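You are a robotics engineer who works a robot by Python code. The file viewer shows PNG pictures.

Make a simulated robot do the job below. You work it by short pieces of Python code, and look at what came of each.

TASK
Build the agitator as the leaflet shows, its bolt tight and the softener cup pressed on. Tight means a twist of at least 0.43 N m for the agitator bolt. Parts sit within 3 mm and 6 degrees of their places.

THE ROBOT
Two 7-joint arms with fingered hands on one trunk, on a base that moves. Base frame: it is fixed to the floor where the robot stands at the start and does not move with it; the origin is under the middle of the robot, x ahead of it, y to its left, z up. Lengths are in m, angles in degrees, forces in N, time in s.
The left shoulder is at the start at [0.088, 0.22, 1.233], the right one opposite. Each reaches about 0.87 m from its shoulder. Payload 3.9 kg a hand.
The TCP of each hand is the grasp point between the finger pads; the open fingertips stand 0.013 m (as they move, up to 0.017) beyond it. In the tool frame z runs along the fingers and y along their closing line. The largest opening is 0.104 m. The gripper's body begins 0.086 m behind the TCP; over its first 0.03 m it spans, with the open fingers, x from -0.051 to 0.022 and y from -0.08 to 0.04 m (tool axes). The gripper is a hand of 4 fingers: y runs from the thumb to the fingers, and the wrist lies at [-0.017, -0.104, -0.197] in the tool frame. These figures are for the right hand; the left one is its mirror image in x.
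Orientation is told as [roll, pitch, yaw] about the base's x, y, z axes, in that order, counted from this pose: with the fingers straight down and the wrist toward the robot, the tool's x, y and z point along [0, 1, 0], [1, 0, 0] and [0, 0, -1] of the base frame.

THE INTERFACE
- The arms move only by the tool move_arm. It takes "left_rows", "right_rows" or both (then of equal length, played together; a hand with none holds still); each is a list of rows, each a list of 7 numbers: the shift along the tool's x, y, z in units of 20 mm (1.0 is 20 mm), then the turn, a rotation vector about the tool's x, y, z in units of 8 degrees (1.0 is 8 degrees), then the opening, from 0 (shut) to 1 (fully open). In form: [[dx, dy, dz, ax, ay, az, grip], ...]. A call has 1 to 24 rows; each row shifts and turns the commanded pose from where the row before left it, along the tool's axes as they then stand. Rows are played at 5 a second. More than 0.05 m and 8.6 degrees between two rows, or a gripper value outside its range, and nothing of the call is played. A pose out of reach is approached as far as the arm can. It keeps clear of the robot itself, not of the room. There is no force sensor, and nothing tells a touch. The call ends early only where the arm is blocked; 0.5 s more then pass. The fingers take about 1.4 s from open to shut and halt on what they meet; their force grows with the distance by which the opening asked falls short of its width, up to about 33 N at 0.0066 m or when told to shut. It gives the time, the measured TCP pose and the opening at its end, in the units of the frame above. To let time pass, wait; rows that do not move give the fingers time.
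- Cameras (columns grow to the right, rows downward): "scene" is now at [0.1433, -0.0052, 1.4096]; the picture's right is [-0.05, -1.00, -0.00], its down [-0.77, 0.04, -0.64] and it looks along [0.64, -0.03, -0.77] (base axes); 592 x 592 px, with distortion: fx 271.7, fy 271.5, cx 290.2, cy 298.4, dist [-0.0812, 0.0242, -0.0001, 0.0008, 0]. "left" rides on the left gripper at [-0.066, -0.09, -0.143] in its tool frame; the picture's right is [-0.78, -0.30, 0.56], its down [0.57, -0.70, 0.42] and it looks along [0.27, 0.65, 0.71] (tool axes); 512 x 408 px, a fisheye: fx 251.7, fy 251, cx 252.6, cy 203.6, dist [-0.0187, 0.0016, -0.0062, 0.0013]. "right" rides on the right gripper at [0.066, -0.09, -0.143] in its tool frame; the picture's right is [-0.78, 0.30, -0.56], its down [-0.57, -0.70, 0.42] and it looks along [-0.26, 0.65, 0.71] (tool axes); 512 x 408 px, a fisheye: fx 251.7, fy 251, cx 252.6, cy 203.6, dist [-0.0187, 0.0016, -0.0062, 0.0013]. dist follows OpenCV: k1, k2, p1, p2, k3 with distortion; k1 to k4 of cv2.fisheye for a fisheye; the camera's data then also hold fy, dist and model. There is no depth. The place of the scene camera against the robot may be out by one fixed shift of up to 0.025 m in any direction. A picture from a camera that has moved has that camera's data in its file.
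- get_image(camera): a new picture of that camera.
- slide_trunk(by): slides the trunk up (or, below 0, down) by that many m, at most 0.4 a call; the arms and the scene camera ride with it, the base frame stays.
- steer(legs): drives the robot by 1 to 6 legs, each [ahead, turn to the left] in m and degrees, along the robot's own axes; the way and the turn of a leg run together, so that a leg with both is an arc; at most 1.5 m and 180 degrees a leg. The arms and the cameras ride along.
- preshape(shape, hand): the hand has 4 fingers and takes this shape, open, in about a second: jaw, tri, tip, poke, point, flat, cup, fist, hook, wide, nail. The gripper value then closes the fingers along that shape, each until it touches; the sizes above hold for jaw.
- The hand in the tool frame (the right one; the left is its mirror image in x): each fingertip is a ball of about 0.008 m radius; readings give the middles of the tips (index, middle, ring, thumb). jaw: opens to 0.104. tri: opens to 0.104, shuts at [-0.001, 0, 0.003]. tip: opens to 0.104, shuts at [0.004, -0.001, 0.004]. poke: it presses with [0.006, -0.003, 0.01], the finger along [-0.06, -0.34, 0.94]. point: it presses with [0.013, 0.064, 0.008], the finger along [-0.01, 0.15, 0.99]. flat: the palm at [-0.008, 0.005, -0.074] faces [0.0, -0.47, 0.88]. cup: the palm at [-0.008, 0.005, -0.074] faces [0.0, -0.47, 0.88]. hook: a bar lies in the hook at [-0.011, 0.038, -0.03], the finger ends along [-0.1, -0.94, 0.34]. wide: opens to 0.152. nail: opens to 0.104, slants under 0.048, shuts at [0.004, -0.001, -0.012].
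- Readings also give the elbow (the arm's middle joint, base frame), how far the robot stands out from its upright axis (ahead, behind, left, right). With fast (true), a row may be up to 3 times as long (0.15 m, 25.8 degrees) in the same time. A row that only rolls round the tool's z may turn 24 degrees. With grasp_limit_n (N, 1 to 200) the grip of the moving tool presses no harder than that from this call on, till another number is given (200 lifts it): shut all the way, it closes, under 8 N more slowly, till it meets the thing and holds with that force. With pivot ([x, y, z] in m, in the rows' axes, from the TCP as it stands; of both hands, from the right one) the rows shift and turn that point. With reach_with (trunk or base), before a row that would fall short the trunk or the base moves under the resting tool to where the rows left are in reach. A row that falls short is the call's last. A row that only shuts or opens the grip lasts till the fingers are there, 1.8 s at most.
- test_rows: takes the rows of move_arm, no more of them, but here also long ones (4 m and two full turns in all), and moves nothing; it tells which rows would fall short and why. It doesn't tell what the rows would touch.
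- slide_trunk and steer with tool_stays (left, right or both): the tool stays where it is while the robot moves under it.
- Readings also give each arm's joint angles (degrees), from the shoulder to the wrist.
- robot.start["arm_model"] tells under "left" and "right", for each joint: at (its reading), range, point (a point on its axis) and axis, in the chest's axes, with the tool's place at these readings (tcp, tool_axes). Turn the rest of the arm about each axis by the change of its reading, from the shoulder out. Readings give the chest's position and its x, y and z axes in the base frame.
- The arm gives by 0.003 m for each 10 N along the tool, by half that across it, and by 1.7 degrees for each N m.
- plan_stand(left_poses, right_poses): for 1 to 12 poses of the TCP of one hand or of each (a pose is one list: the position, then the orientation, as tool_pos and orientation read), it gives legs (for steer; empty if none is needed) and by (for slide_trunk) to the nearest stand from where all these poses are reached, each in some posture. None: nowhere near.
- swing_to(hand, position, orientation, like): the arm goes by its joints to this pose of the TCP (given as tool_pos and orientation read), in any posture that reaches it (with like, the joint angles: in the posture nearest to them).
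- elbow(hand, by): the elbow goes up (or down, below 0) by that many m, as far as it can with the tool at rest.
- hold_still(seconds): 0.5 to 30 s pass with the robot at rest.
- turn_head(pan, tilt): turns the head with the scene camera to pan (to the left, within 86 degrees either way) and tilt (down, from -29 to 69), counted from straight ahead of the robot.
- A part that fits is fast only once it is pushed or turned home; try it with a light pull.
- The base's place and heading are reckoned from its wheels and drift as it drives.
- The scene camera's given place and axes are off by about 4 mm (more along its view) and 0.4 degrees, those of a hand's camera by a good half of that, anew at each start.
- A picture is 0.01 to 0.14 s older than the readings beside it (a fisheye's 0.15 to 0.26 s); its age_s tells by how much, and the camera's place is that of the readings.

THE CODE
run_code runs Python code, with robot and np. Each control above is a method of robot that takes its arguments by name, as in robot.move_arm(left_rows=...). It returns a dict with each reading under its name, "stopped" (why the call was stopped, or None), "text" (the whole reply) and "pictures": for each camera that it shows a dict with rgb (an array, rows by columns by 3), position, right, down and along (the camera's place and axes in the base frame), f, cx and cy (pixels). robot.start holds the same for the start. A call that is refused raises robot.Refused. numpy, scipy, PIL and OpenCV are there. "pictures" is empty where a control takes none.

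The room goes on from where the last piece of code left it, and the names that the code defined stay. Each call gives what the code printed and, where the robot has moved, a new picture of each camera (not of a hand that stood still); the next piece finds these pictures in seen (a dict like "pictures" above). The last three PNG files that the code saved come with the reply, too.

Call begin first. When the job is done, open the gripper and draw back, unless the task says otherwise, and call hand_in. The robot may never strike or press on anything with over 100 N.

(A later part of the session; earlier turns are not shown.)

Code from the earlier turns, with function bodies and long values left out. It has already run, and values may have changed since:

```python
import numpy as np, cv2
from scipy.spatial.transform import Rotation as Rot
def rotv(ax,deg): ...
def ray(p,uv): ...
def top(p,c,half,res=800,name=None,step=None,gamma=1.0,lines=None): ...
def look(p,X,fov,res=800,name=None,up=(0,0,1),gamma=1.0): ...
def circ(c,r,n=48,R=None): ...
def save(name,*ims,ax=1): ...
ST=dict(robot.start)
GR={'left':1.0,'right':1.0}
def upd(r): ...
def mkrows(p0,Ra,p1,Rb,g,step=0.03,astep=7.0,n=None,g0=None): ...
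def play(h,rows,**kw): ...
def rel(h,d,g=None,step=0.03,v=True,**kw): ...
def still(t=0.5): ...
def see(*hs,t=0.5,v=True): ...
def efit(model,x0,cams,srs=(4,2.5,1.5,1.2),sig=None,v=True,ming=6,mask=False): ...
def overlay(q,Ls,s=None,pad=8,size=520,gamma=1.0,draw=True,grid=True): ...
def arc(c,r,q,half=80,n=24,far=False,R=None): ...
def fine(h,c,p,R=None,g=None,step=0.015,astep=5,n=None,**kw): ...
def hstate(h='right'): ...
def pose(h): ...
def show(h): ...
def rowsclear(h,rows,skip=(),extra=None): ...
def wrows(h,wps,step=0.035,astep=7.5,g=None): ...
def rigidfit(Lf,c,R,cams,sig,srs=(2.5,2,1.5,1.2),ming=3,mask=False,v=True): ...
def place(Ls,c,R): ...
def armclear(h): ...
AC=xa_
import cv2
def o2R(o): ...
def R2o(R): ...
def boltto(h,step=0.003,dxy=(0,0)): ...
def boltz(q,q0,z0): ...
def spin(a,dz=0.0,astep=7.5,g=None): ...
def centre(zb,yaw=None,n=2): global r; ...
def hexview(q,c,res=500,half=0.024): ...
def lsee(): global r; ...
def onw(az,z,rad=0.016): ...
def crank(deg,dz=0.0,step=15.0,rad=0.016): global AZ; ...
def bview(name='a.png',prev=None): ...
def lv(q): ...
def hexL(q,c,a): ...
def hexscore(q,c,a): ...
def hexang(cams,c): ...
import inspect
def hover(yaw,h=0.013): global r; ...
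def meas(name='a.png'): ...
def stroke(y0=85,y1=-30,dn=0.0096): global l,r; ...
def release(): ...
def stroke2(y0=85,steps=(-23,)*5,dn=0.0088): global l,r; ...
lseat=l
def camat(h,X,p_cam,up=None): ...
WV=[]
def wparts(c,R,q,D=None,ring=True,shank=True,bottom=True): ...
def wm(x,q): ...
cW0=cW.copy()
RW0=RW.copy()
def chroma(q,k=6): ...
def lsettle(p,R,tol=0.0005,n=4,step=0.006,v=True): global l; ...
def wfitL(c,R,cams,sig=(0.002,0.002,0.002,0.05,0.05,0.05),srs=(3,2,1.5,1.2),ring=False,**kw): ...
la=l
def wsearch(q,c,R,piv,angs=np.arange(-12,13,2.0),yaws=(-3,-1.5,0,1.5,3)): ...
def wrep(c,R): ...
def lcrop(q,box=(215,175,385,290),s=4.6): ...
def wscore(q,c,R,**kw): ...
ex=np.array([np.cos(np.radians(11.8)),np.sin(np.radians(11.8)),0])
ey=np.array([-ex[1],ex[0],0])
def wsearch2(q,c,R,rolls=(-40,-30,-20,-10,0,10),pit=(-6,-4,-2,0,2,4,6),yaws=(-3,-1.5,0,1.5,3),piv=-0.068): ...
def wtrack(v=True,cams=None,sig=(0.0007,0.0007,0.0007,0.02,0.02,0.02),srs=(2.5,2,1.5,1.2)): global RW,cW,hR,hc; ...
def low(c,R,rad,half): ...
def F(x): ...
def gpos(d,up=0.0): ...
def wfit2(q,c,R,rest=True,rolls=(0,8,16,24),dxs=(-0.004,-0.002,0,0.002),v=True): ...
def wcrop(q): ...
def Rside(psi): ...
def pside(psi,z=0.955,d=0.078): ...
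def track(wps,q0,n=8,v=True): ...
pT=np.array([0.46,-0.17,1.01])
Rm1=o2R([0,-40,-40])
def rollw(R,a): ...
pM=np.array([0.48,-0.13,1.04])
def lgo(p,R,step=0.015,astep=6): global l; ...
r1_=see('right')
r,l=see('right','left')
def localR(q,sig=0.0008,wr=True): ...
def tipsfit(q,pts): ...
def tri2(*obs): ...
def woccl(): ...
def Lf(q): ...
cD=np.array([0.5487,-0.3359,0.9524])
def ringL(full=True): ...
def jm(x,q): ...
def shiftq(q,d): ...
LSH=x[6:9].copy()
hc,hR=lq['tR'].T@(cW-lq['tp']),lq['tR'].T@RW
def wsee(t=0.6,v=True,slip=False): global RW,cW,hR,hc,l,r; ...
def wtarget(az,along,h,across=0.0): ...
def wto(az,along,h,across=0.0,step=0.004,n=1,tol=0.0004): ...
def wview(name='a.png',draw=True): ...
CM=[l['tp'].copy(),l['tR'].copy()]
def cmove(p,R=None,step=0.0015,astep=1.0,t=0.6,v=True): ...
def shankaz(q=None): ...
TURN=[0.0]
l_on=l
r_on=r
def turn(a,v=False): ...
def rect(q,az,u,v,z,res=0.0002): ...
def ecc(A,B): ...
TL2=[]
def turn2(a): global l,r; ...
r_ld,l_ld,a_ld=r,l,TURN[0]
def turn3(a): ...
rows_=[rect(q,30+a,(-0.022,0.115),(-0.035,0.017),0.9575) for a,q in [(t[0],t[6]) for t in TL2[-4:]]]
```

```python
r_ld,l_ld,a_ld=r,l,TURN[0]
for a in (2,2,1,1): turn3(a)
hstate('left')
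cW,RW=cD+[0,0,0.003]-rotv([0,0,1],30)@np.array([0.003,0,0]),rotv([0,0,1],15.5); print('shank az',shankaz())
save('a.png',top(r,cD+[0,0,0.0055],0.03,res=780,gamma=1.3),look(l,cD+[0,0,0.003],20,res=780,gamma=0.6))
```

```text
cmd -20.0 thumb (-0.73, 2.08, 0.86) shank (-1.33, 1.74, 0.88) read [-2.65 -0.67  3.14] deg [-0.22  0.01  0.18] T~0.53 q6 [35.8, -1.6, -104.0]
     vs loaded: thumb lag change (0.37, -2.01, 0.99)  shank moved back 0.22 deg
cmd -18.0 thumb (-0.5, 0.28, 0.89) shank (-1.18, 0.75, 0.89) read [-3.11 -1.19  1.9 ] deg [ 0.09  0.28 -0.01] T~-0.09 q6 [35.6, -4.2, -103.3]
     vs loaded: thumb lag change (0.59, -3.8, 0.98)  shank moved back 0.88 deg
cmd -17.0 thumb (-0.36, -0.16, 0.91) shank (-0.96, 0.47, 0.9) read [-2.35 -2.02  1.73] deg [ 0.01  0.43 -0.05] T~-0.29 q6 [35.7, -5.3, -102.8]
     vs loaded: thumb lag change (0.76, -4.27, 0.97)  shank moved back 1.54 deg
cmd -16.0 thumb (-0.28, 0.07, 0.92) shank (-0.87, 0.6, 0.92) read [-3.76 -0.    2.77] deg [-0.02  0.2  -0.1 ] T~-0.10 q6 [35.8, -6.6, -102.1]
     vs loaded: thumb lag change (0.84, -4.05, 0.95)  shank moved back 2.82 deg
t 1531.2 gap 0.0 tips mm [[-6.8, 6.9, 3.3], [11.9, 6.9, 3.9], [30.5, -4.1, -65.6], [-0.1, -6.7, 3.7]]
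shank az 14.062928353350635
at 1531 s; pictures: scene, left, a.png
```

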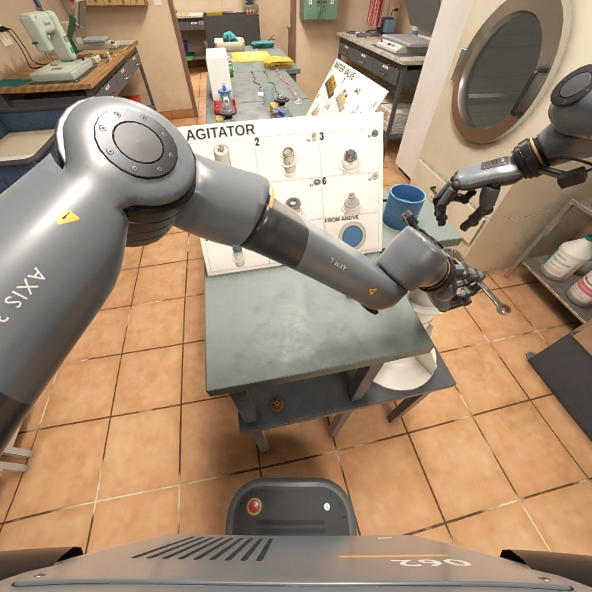

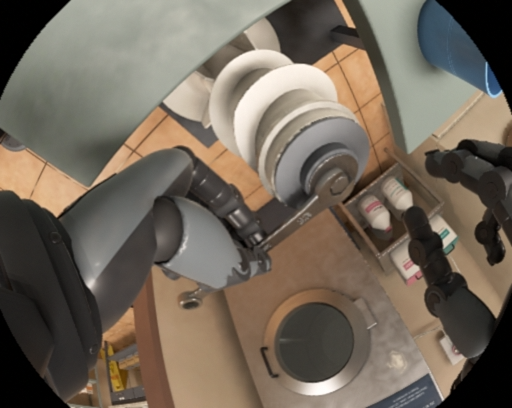

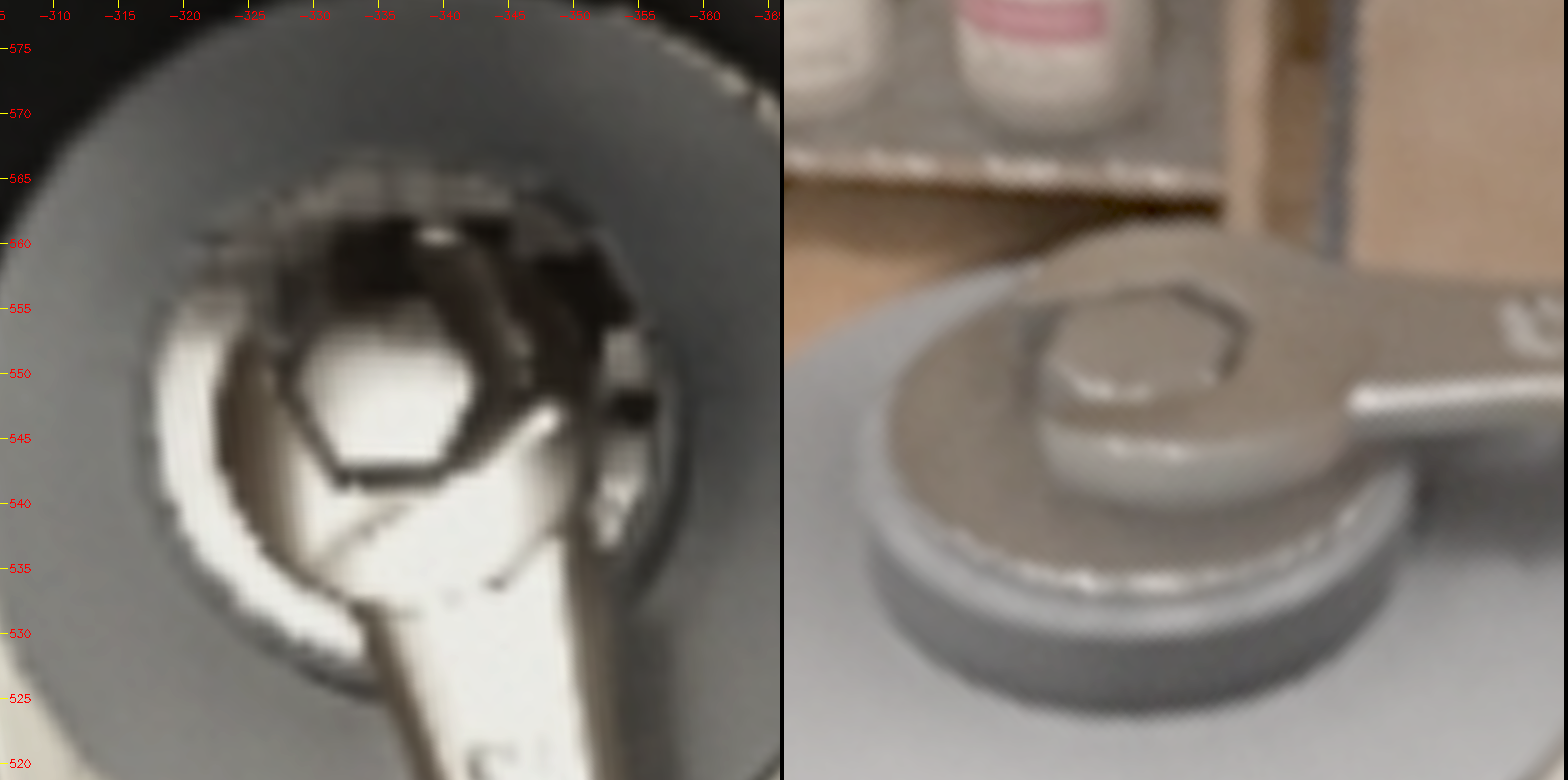

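```python
jd=np.array([np.cos(np.radians(30)),np.sin(np.radians(30)),0])
for d in (0.006,0.008,0.012):
    p=CM[0]-d*jd; play('left',mkrows(CM[0],CM[1],p,CM[1],0.0,0.002,1)); CM[0]=p; still(0.5); print((CM[1].T@(pose('left')[0]-CM[0])*1000).round(1))
r,l=see('right','left',v=False); qa=r
p=CM[0]+[0,0,0.03]-0.01*jd; play('left',mkrows(CM[0],CM[1],p,CM[1],0.0,0.008,1)); r,l=see('right','left',v=False); hstate('left')
print('hex',hexang([r],cD),hexang([shiftq(l,LSH)],cD))
save('a.png',top(qa,cD+[0,0,0.0055],0.03,res=520,gamma=1.5),top(r,cD+[0,0,0.0055],0.03,res=520,gamma=1.5),look(l,cD+[0,0,0.003],20,res=520,gamma=0.6))
save('b.png',np.hstack([wcrop(l_on),wcrop(l)]))
```

```text
[-4.2 -1.3  1.1]
[-3.6 -0.7  1.6]
[-2.5 -1.2  2.4]
t 1538.4 gap 0.0 tips mm [[-6.8, 6.9, 3.3], [11.9, 6.9, 3.9], [30.5, -4.1, -65.6], [-0.1, -6.7, 3.7]]
hex (30.8, 32, 0.079) (28.2, 28, 0.034)
at 1538 s; pictures: scene, left, a.png, b.png
```

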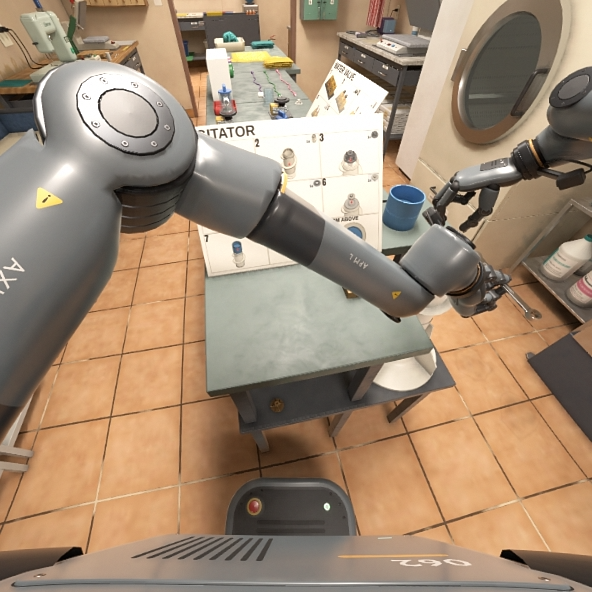

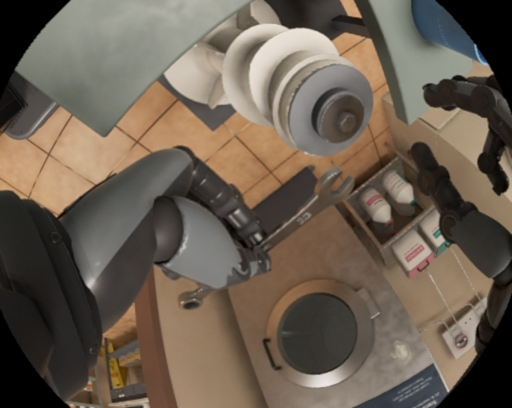

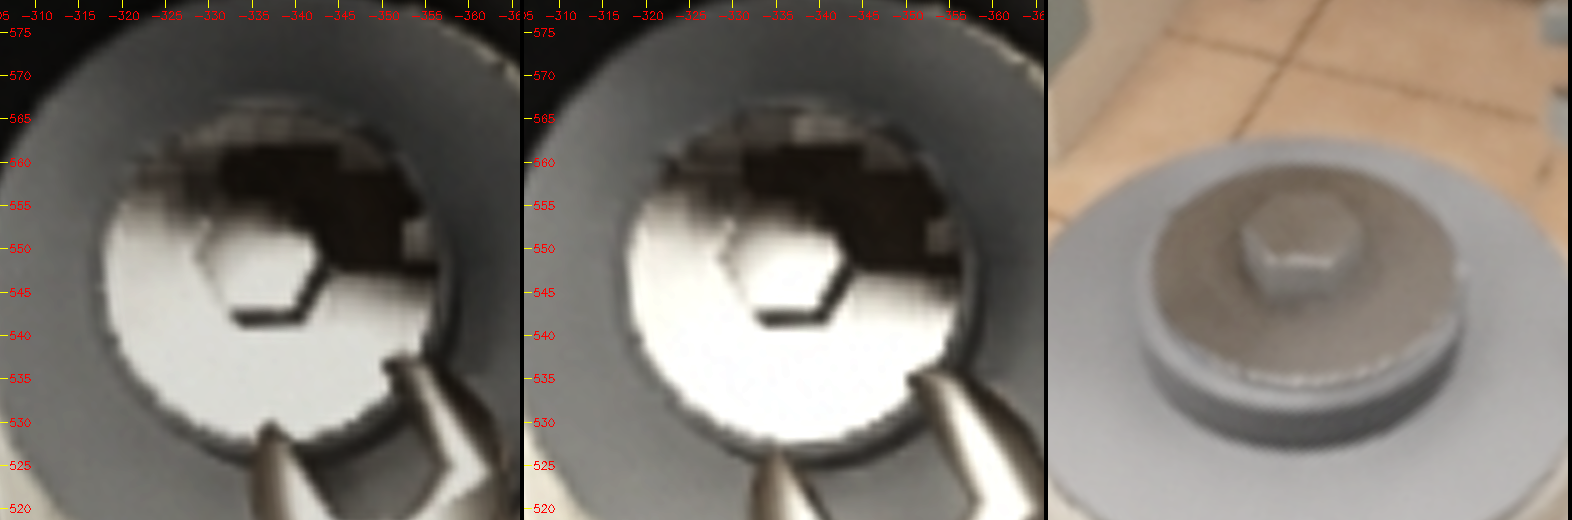

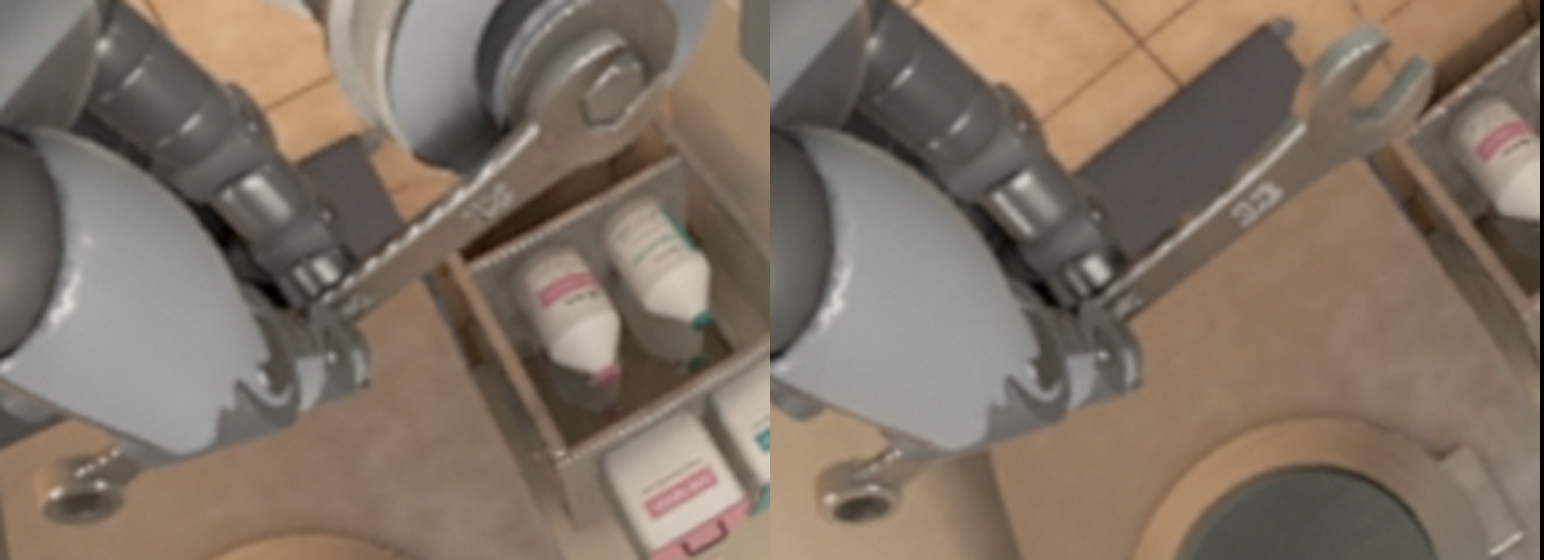

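```python
def lgo(p,R,step=0.015,astep=6):
    global l
    rows=wrows('left',[(p,R)],step=step,astep=astep); cl=rowsclear('left',rows)
    o=play('left',rows); l=see('left',v=False); e=np.linalg.norm(pose('left')[0]-p)
    print(pose('left')[0].round(3),'err %.1f'%(e*1000),'q',ST['left_joint angles'],'elb',ST['left_elbow'],armclear('left'),cl,(np.array(ST['left_fingertips'])[[0,1,3]]*1000).round(1).tolist())
    if e>0.008: raise RuntimeError('short')
lgo(np.array([0.435,-0.34,1.01]),Rside(-65)); lgo(pT,Rside(-60.5),step=0.02); lgo(pM,rollw(Rm1,190))
for u in (0.75,0.5,0.25,0): lgo(pM,rollw(Rm1,190*u))
lgo(np.array([0.48,-0.03,1.0]),o2R([0,-15,-5])); lgo(np.array([0.485,0.08,0.95]),o2R([0,0,11.8]))
save('a.png',np.hstack([wcrop(l_on),wcrop(l)]))
```

```text
[ 0.434 -0.338  1.01 ] err 2.1 q [104.8, 15.8, -100.5, 101.6, 31.9, -31.0, -92.2] elb [0.3431, 0.162, 1.2348] ('table', 0.181) {'auger': 0.052, 'post': 0.078} [[-7.7, 8.5, 4.2], [11.9, 6.9, 3.9], [-0.1, -6.7, 3.7]]
[ 0.461 -0.171  1.009] err 1.5 q [98.4, 46.2, -105.6, 125.3, 19.1, -29.5, -91.7] elb [0.3307, 0.3186, 1.2369] ('table', 0.18) {'post': 0.078, 'table': 0.078, 'bolt': 0.071} [[-7.7, 8.5, 4.2], [11.9, 6.9, 3.9], [-0.1, -6.7, 3.7]]
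[ 0.479 -0.131  1.04 ] err 1.0 q [96.7, 52.0, -104.4, 130.5, 11.8, -40.8, -88.0] elb [0.3198, 0.345, 1.2398] ('table', 0.191) {'bolt': 0.073} [[-7.7, 8.5, 4.2], [11.9, 6.9, 3.9], [-0.1, -6.7, 3.7]]
[ 0.481 -0.13   1.04 ] err 0.8 q [77.3, 50.6, -87.2, 130.2, 11.7, -40.7, -56.8] elb [0.3128, 0.3605, 1.1578] ('table', 0.19) {'bolt': 0.095} [[-7.7, 8.5, 4.2], [11.9, 6.9, 3.9], [-0.1, -6.7, 3.7]]
[ 0.48 -0.13  1.04] err 0.5 q [57.5, 42.7, -70.3, 129.0, 8.3, -44.4, -26.1] elb [0.2953, 0.3558, 1.0607] ('table', 0.163) {'bolt': 0.104, 'table': 0.118} [[-7.7, 8.5, 4.2], [11.9, 6.9, 3.9], [-0.1, -6.7, 3.7]]
[ 0.482 -0.131  1.039] err 2.1 q [39.1, 28.0, -56.4, 127.0, 2.0, -51.5, 2.6] elb [0.2523, 0.3138, 0.9632] ('table', 0.104) {'table': 0.116, 'bolt': 0.125} [[-7.2, 7.5, 4.2], [10.9, 6.1, 3.1], [-0.2, -6.1, 2.3]]
[ 0.479 -0.131  1.04 ] err 1.5 q [27.3, 13.4, -48.6, 125.6, -4.1, -60.3, 33.0] elb [0.2003, 0.2536, 0.9063] ('table', 0.058) {'bolt': 0.124} [[-7.2, 7.5, 4.2], [10.5, 6.8, 4.2], [-0.2, -6.0, 3.1]]
[ 0.48 -0.03  1.  ] err 0.3 q [36.7, 13.5, -48.6, 124.2, -5.6, -104.6, 54.1] elb [0.2429, 0.2461, 0.9384] ('table', 0.067) {'bolt': 0.108, 'table': 0.103} [[-7.7, 7.4, 4.0], [10.5, 6.8, 4.2], [-0.2, -6.0, 3.1]]
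[0.485 0.082 0.951] err 1.9 q [27.8, 16.7, -35.8, 124.6, 0.3, -114.0, 54.8] elb [0.209, 0.2757, 0.9146] ('table', 0.081) {'table': 0.054} [[-7.7, 7.4, 4.0], [10.5, 6.8, 4.2], [-0.2, -6.0, 3.1]]
at 1560 s; pictures: scene, left, a.png
```

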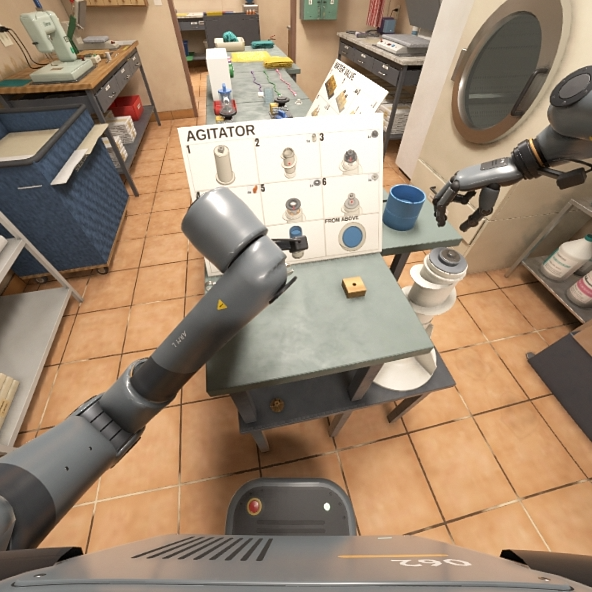

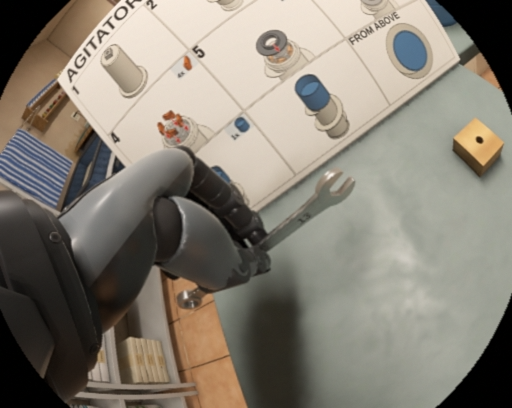

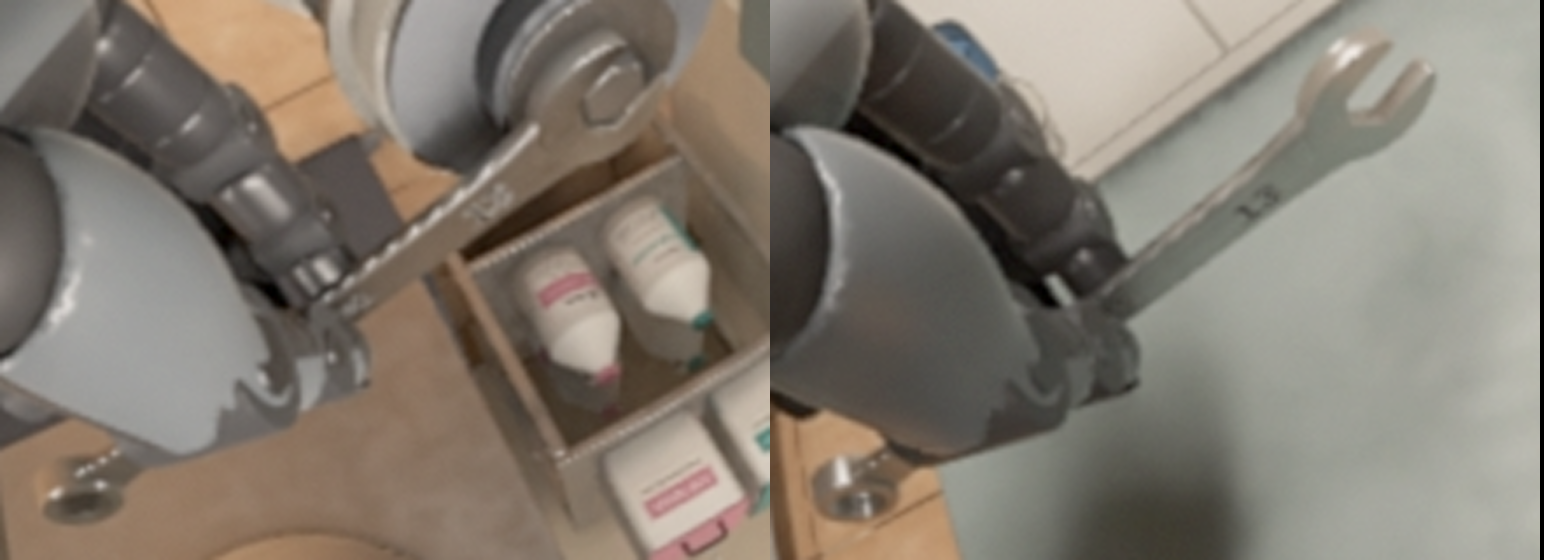

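```python
upd(robot.elbow(hand='left',by=0.17)); show('left'); l=see('left')
hc0,hR0=hc.copy(),hR.copy()
c,R=l['tp']+l['tR']@hc,l['tR']@hR
def Lf(q): Ls=wparts(c,R,q,ring=False,shank=False); return Ls[:4]+Ls[5:]+ringL()
cW,RW=rigidfit(Lf,c,R,[l],(0.0005,0.0005,0.001,0.01,0.01,0.01),srs=(2.5,2,1.5,1.2)); hc,hR=l['tR'].T@(cW-l['tp']),l['tR'].T@RW; print((hc-hc0)*1000); qa=l; La=place(wparts(cW,RW,l),cW,RW)
Rw=rotv([0,0,1],-78.2)@rotv([0,1,0],-1.7)@rotv([1,0,0],86); c=cW0*[1,1,0]-0.015*ex-0.002*ey+[0,0,0.8948]
Rg=Rw@hR.T; pg=c-Rg@hc; print(pg,R2o(Rg))
fine('left',l,pg+[0,0,0.012],Rg,step=0.012,astep=3); l=see('left',v=False); fine('left',l,pg+[0,0,0.003],Rg,step=0.004,astep=2); l=see('left',v=False); print((l['tp']-pg)*1000)
fine('left',l,pg-[0,0,0.001],Rg,step=0.0015,astep=2); l=see('left',v=False); print((l['tp']-pg)*1000); show('left')
save('a.png',overlay(qa,La,size=780,gamma=0.7),overlay(l,place(wparts(c,Rw,l),c,Rw),size=780,gamma=0.7))
```

```text
left pos [0.4851 0.0822 0.9507] ori [-0.2  0.1 11.8] gap 0.0 q [54.8, 54.2, -60.2, 132.6, 37.5, -98.5, 92.1] elb [0.272 0.405 1.084] t 1561.7
[left #783] n=71 res=0.09 corr mm [-2.   0.3  1. ] yaw 0.06 sd [0.06 0.07 0.09] tool [0.4838 0.0817 0.9515] [-0.3   0.05 11.77]
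fit [ 0.5046  0.0098  0.9533 -0.0028 -0.0045  0.0062] sd*1000 [0.33 0.17 0.48 3.82 5.73 2.87] n 84 / 108 med 0.19
[-0.1857  0.5347 -1.0623]
[0.4839 0.0799 0.8936] [0.0168 1.5919 8.2112]
[0.695  0.2296 2.5785]
[-0.1065  0.0112  0.5089]
left pos [0.4838 0.0793 0.8936] ori [0.  1.5 8.1] gap 0.0 q [51.0, 54.0, -65.9, 129.5, 31.6, -90.6, 90.1] elb [0.261 0.409 1.066] t 1566.6
at 1567 s; pictures: scene, left, a.png
```

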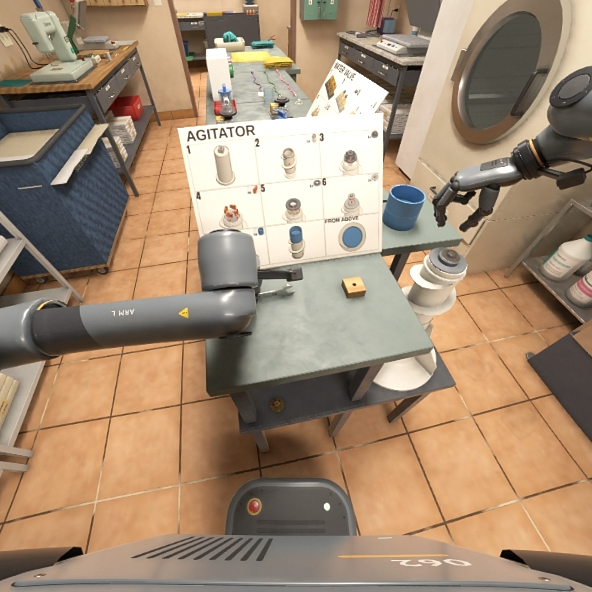

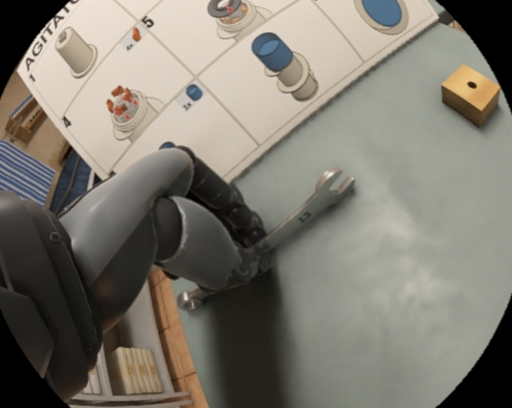

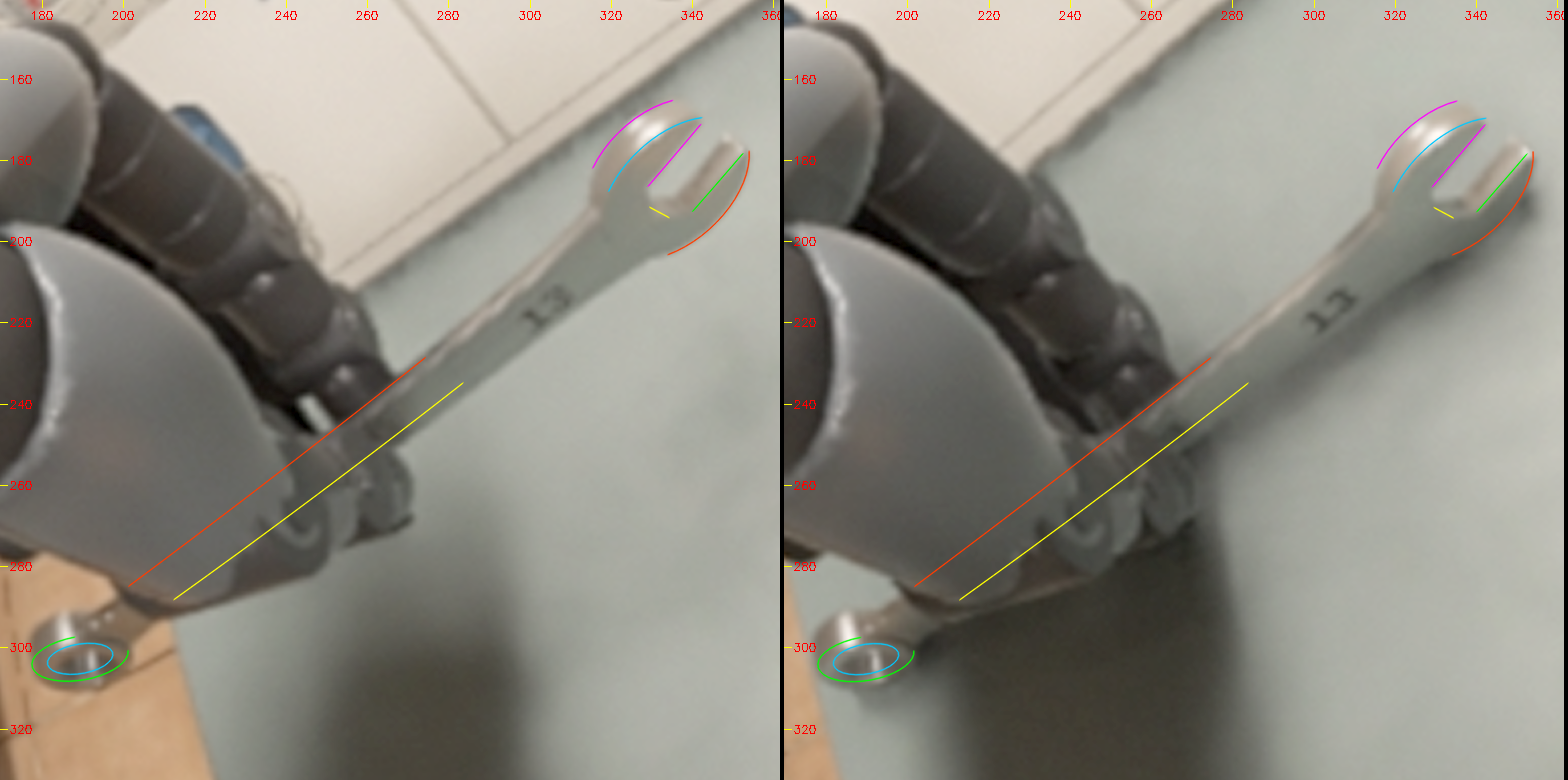

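```python
QQ=[]
play('left',[[0,0,-0.05,0,0,0,0.06]]); GR['left']=0.06; still(0.8)
play('left',[[0,0.1,0,0,0,0,0.06]]*4); l=see('left',v=False); QQ.append(l); hstate('left')
play('left',[[0,0.1,0,0,0,0,0.095],[0,0.05,0,0,0,0,0.095],[0,0.1,0,0,0,0,0.13],[0,0.0,0,0,0,0,0.13]]); GR['left']=0.13; l=see('left',v=False); QQ.append(l); hstate('left')
save('a.png',np.hstack([wcrop(q) for q in QQ]))
```

```text
t 1569.9 gap 0.0063 tips mm [[-7.3, 9.9, 3.9], [11.2, 10.5, 4.1], [30.5, -4.1, -65.6], [-1.2, -11.2, 3.2]]
t 1571.4 gap 0.0139 tips mm [[-8.1, 13.6, 4.0], [10.5, 15.4, 4.0], [29.6, -7.3, -55.4], [0.0, -14.6, 3.3]]
at 1571 s; pictures: scene, left, a.png
```

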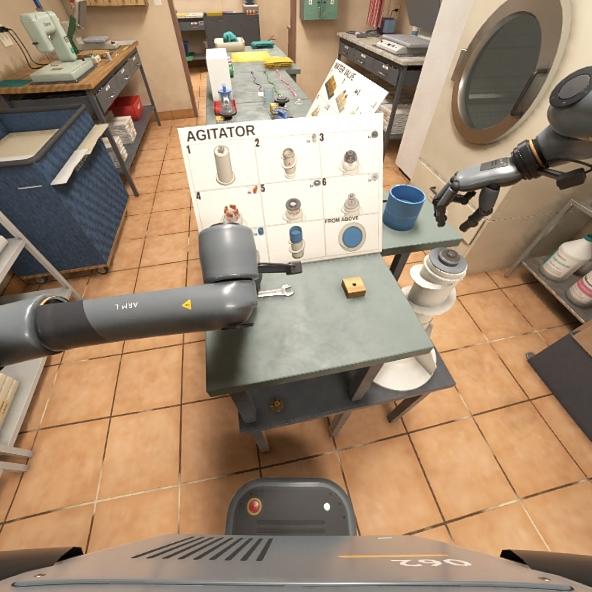

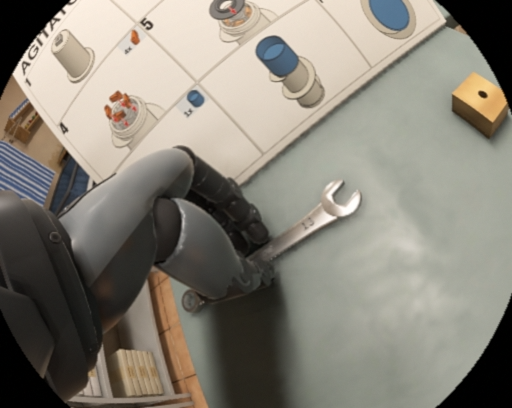

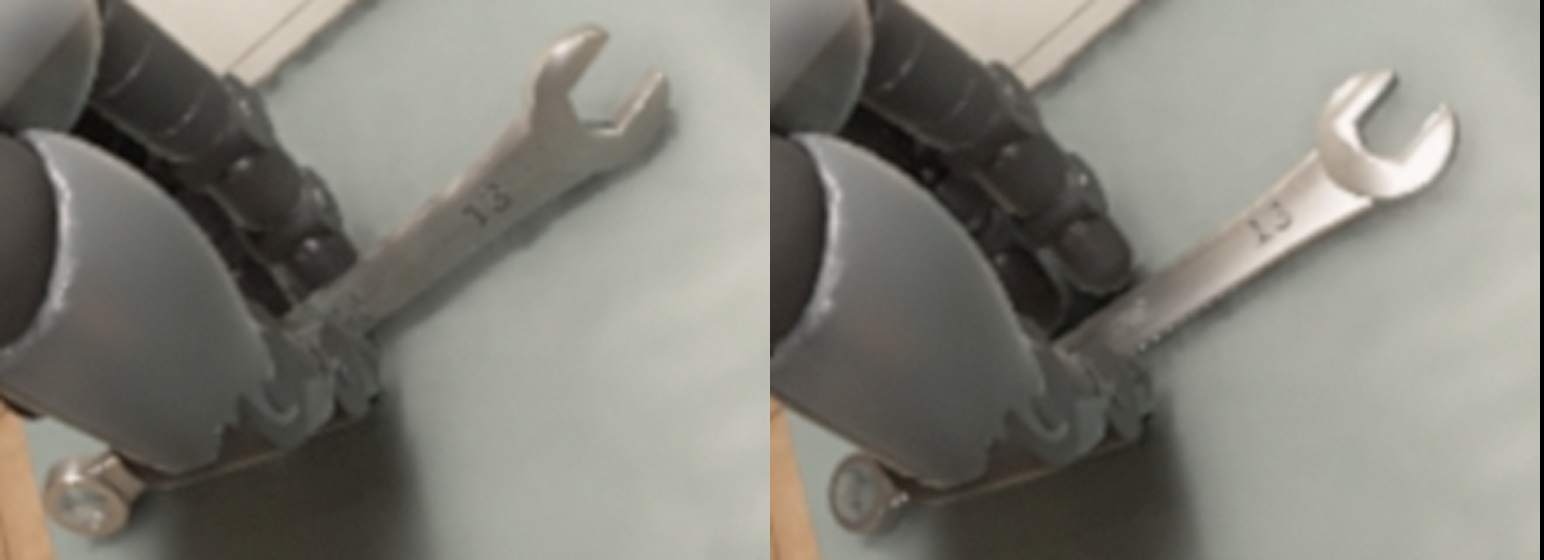

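```python
play('left',[[0,0,-0.1,0,0,0,0.25]]*2); GR['left']=0.25; rel('left',[0,0,0.05],step=0.012)
upd(robot.preshape(shape='fist',hand='left')); GR['left']=1.0
lgo(np.array([0.50,0.06,0.99]),o2R([0,-10,-35]))
l,r=see('left','right')
cW,RW=rigidfit(lambda q:wparts(cW0,RW0,q,shank=False,bottom=False),cW0-0.004*ex-0.002*ey,RW0,[chroma(l)],(0.003,0.003,0.0002,0.003,0.003,0.03),srs=(4,3,2,1.5)); wrep(cW,RW); print('moved mm',((cW-cW0)*1000).round(1))
save('a.png',overlay(l,place(wparts(cW0,RW0,l),cW0,RW0),size=780),top(l,[0.512,-0.135,0.900],0.04,res=520))
save('b.png',look(l,[0.65,-0.02,0.93],42,res=1200,gamma=1.0))
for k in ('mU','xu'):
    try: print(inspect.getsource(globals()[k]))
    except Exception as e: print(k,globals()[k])
print({k:globals()[k] for k in ('AC','KC','RCp')})
```

```text
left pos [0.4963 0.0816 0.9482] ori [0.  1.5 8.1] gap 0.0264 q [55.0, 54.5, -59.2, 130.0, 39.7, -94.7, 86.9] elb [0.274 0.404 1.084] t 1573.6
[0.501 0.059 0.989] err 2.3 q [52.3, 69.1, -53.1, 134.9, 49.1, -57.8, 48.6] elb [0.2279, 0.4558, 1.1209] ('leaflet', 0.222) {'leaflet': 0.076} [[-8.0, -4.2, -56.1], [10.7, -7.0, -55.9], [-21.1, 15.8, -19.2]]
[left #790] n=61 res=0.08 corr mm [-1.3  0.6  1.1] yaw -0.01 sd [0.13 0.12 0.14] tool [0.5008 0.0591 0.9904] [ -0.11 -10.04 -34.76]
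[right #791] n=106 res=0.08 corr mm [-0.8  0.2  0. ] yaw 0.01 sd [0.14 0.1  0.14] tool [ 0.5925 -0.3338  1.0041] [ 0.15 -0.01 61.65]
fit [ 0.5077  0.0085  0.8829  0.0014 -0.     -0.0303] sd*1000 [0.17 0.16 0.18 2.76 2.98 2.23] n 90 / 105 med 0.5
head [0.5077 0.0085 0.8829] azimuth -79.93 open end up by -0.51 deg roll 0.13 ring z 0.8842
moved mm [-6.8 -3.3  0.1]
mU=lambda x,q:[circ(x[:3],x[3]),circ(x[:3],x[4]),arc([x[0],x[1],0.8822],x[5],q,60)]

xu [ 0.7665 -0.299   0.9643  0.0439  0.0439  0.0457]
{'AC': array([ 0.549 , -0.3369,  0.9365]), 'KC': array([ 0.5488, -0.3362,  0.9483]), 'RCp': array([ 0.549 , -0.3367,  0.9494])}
at 1578 s; pictures: scene, left, a.png, b.png
```

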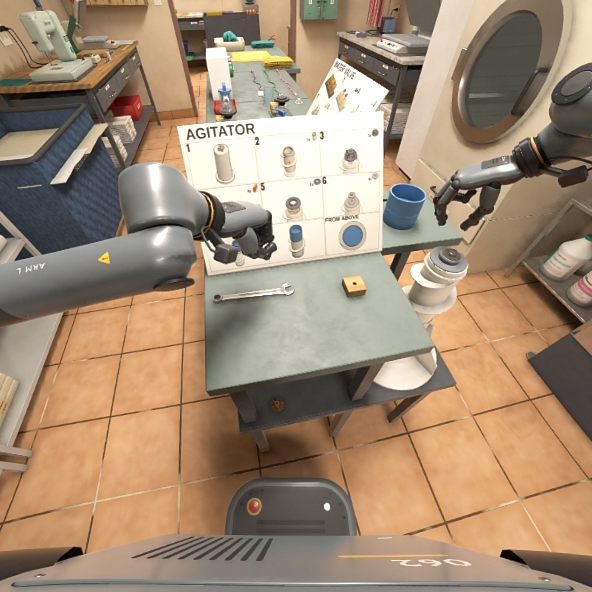

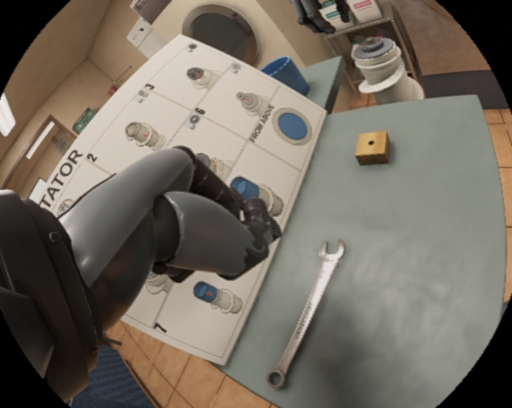

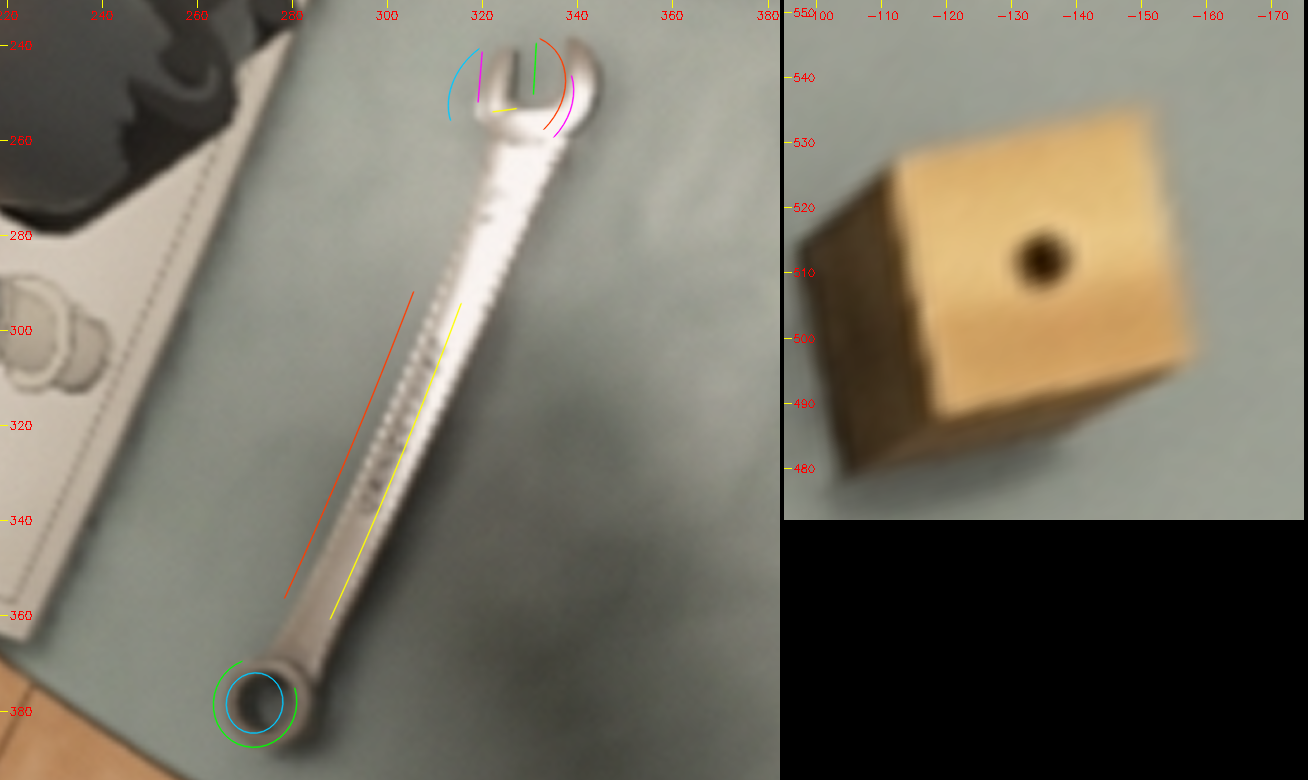

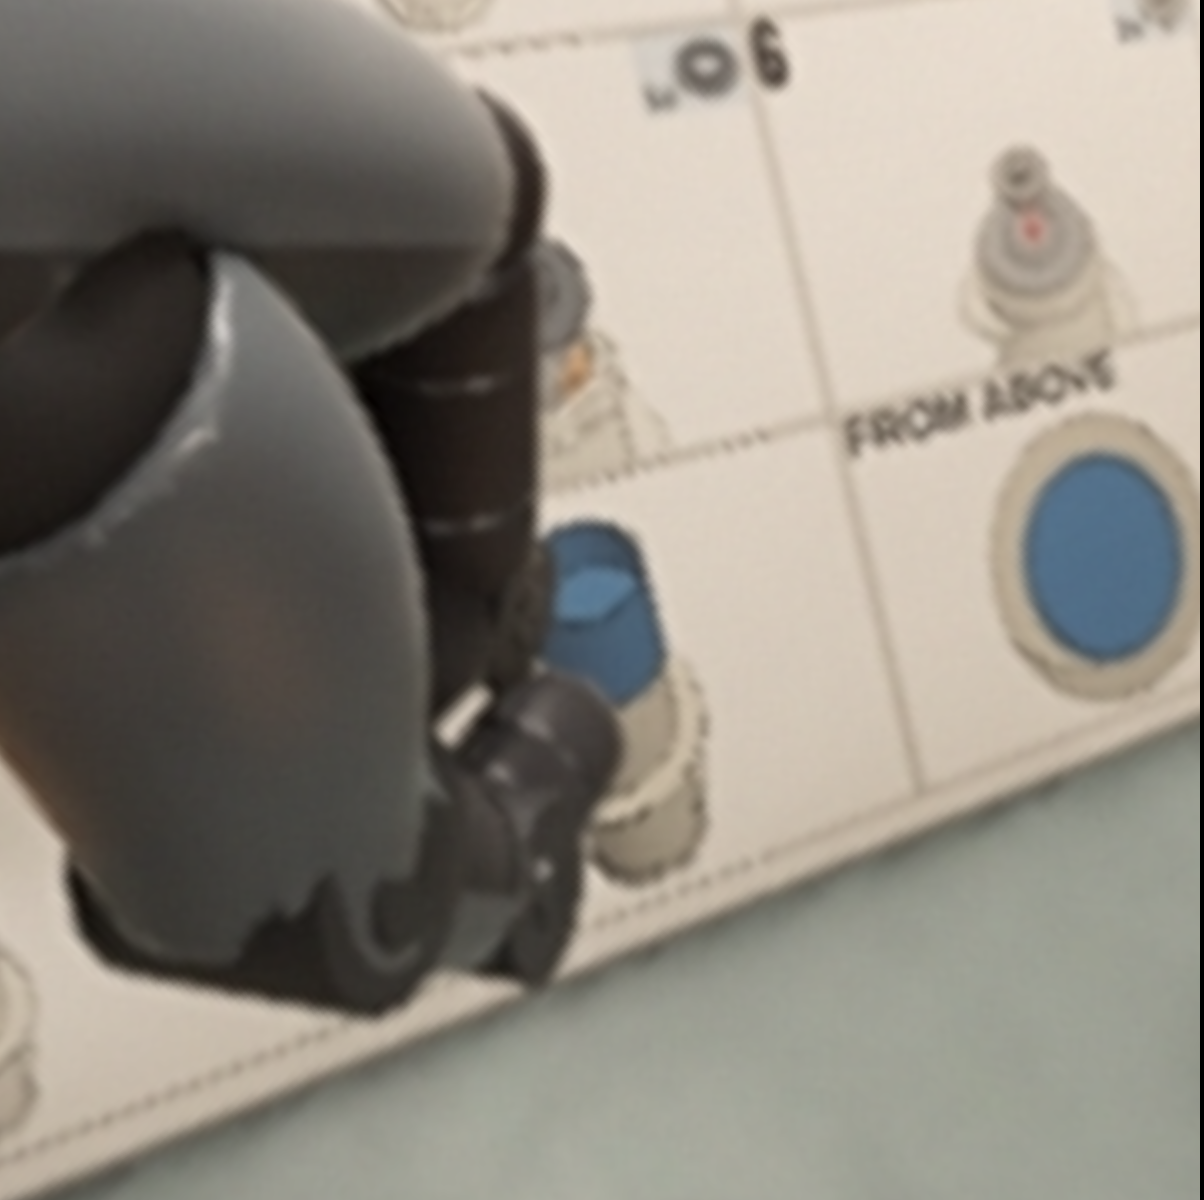

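```python
def lookpx(q,u,v,fov,res=520,gamma=1.0):
    d=ray(q,u,v); d=d[1] if isinstance(d,tuple) else d; return look(q,q['position']+0.25*np.array(d).ravel()[:3],fov,res=res,gamma=gamma)
try:
    save('a.png',lookpx(WV[2],228,288,17),lookpx(WV[2],295,200,17),lookpx(la,315,60,20))
except Exception as e: print(e)
CU=np.array([0.7665,-0.299,0.9643]); CV=[]
for p,o in (([0.68,-0.36,1.03],[0,0,20]),([0.755,-0.33,1.03],[0,0,0]),([0.72,-0.40,0.98],[0,-35,0])):
    rows=wrows('right',[(p,o2R(o))],step=0.025); print(rowsclear('right',rows)); play('right',rows); show('right'); print(armclear('right')); CV.append(see('right',t=0.7))
r=CV[-1]
save('b.png',*[look(q,CU-[0,0,0.04],40,res=520,gamma=0.8) for q in CV])
```

```text
ray() takes 2 positional arguments but 3 were given
{'boss': 0.052, 'post': 0.066, 'cup': 0.063}
right pos [ 0.6808 -0.3598  1.0308] ori [-0.1  0.  20.4] gap 0.0276 q [104.3, 75.3, -108.8, 78.7, 118.4, -42.8, -5.2] elb [ 0.24  -0.424  1.28 ] t 1579.9
('boss', 0.236)
[right #792] n=50 res=0.08 corr mm [-1.4  0.8  0.5] yaw 0.0 sd [0.14 0.11 0.12] tool [ 0.6797 -0.3594  1.0311] [-0.03  0.02 20.43]
{'cup': 0.052}
right pos [ 0.7557 -0.3311  1.0305] ori [ 0.2 -0.3 -0.2] gap 0.0276 q [105.5, 57.0, -116.2, 62.4, 110.7, -41.4, 23.4] elb [ 0.302 -0.355  1.274] t 1581.9
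('leaflet', 0.165)
[right #793] n=9 res=0.19 corr mm [-2.  -0.5  0.5] yaw -0.01 sd [0.13 0.13 0.18] tool [ 0.7545 -0.3302  1.0307] [ 0.11 -0.2  -0.08]
{'cup': 0.034}
right pos [ 0.7188 -0.4006  0.9798] ori [  0.2 -34.7   0.1] gap 0.0276 q [52.7, 81.8, -72.0, 84.3, -11.5, -13.2, 109.8] elb [ 0.189 -0.483  1.155] t 1584.4
('boss', 0.102)
[right #794] n=0 res=0.00 corr mm [0. 0. 0.] yaw 0.0 sd [0.6 0.6 0.6] tool [ 0.7191 -0.4009  0.9803] [  0.17 -34.71  -0.09]
at 1585 s; pictures: scene, right, b.png
```

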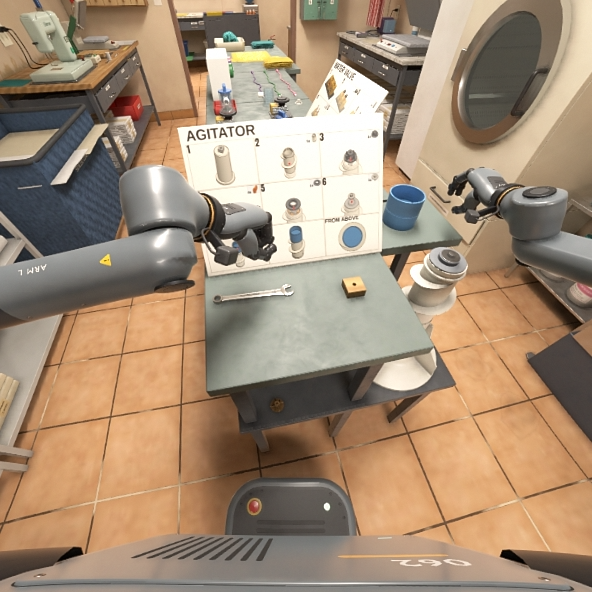

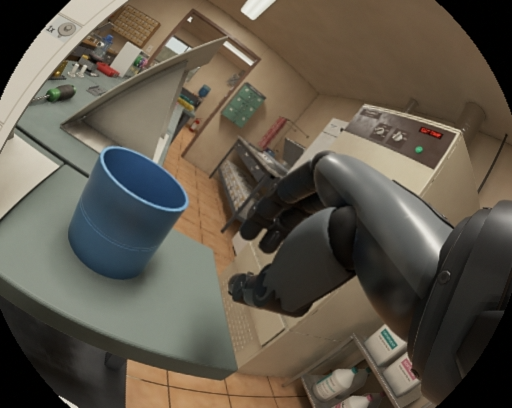

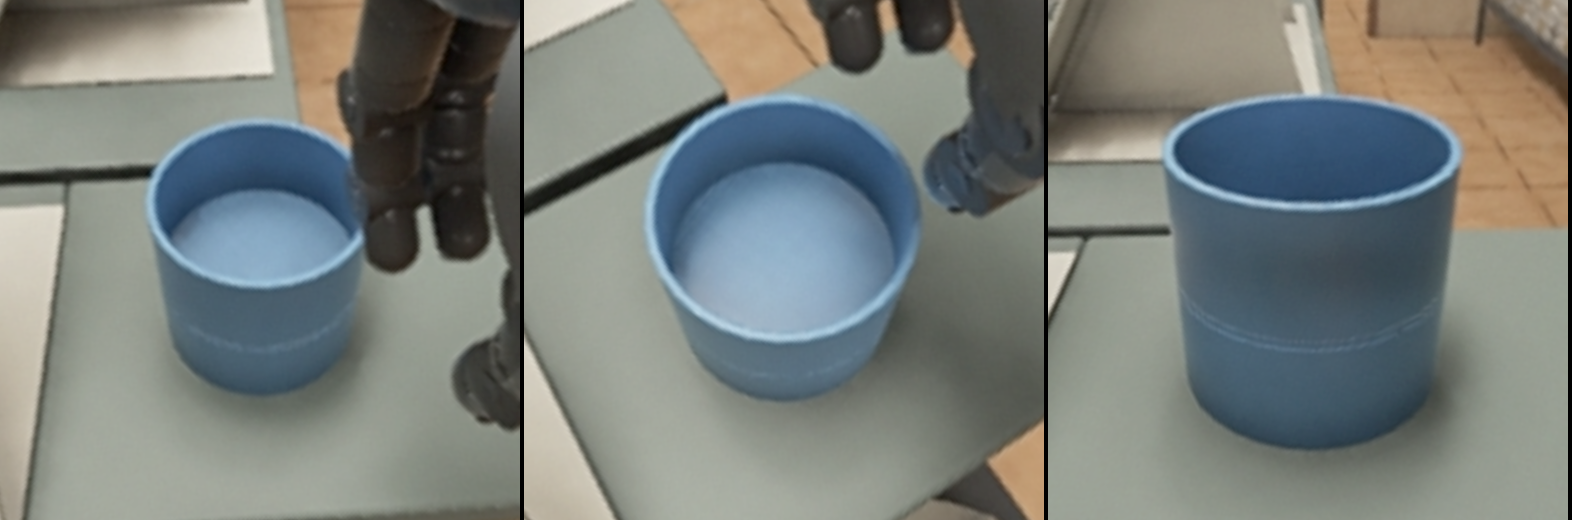

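```python
def lookpx(q,u,v,fov,res=520,gamma=1.0):
    d=ray(q,[u,v]); d=d[1] if isinstance(d,tuple) else d; return look(q,q['position']+0.25*np.array(d).ravel()[:3],fov,res=res,gamma=gamma)
save('a.png',lookpx(WV[2],228,288,19),lookpx(WV[2],295,200,17),lookpx(la,328,58,24))
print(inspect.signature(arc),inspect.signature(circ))
def farc(c,rad,q,half):
    az=np.arctan2(*(c-q['position'])[[1,0]]); t=az+np.radians(np.linspace(-half,half,20)); return np.c_[c[0]+rad*np.cos(t),c[1]+rad*np.sin(t),np.full(20,c[2])]
def mC(x,q):
    c=x[:3]; Ls=[farc(c,x[3],q,100),arc(c,x[4],q,100),arc([x[0],x[1],x[5]],x[3],q,60)]
    if q is not CV[2]: Ls.append(farc(np.array([x[0],x[1],x[6]]),x[4],q,45))
    return Ls
x=efit(mC,[*CU,0.0457,0.0422,0.8822,0.922],CV[:2]+[r1_],srs=(3,2,1.5,1.2),sig=(.002,.002,.002,.001,.001,.002,.005),ming=4); xC=x
save('b.png',*[overlay(q,mC(x,q),size=520) for q in CV])
save('c.png',*[look(q,AC+[0,0,-0.01],36,res=520,gamma=0.9) for q in (lseat,WV[2],l_on)])
```

```text
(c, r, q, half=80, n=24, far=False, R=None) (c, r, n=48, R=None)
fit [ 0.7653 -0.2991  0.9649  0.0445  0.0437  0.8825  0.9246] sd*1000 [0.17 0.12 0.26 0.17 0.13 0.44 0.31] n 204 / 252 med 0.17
at 1585 s; pictures: a.png, b.png, c.png
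```

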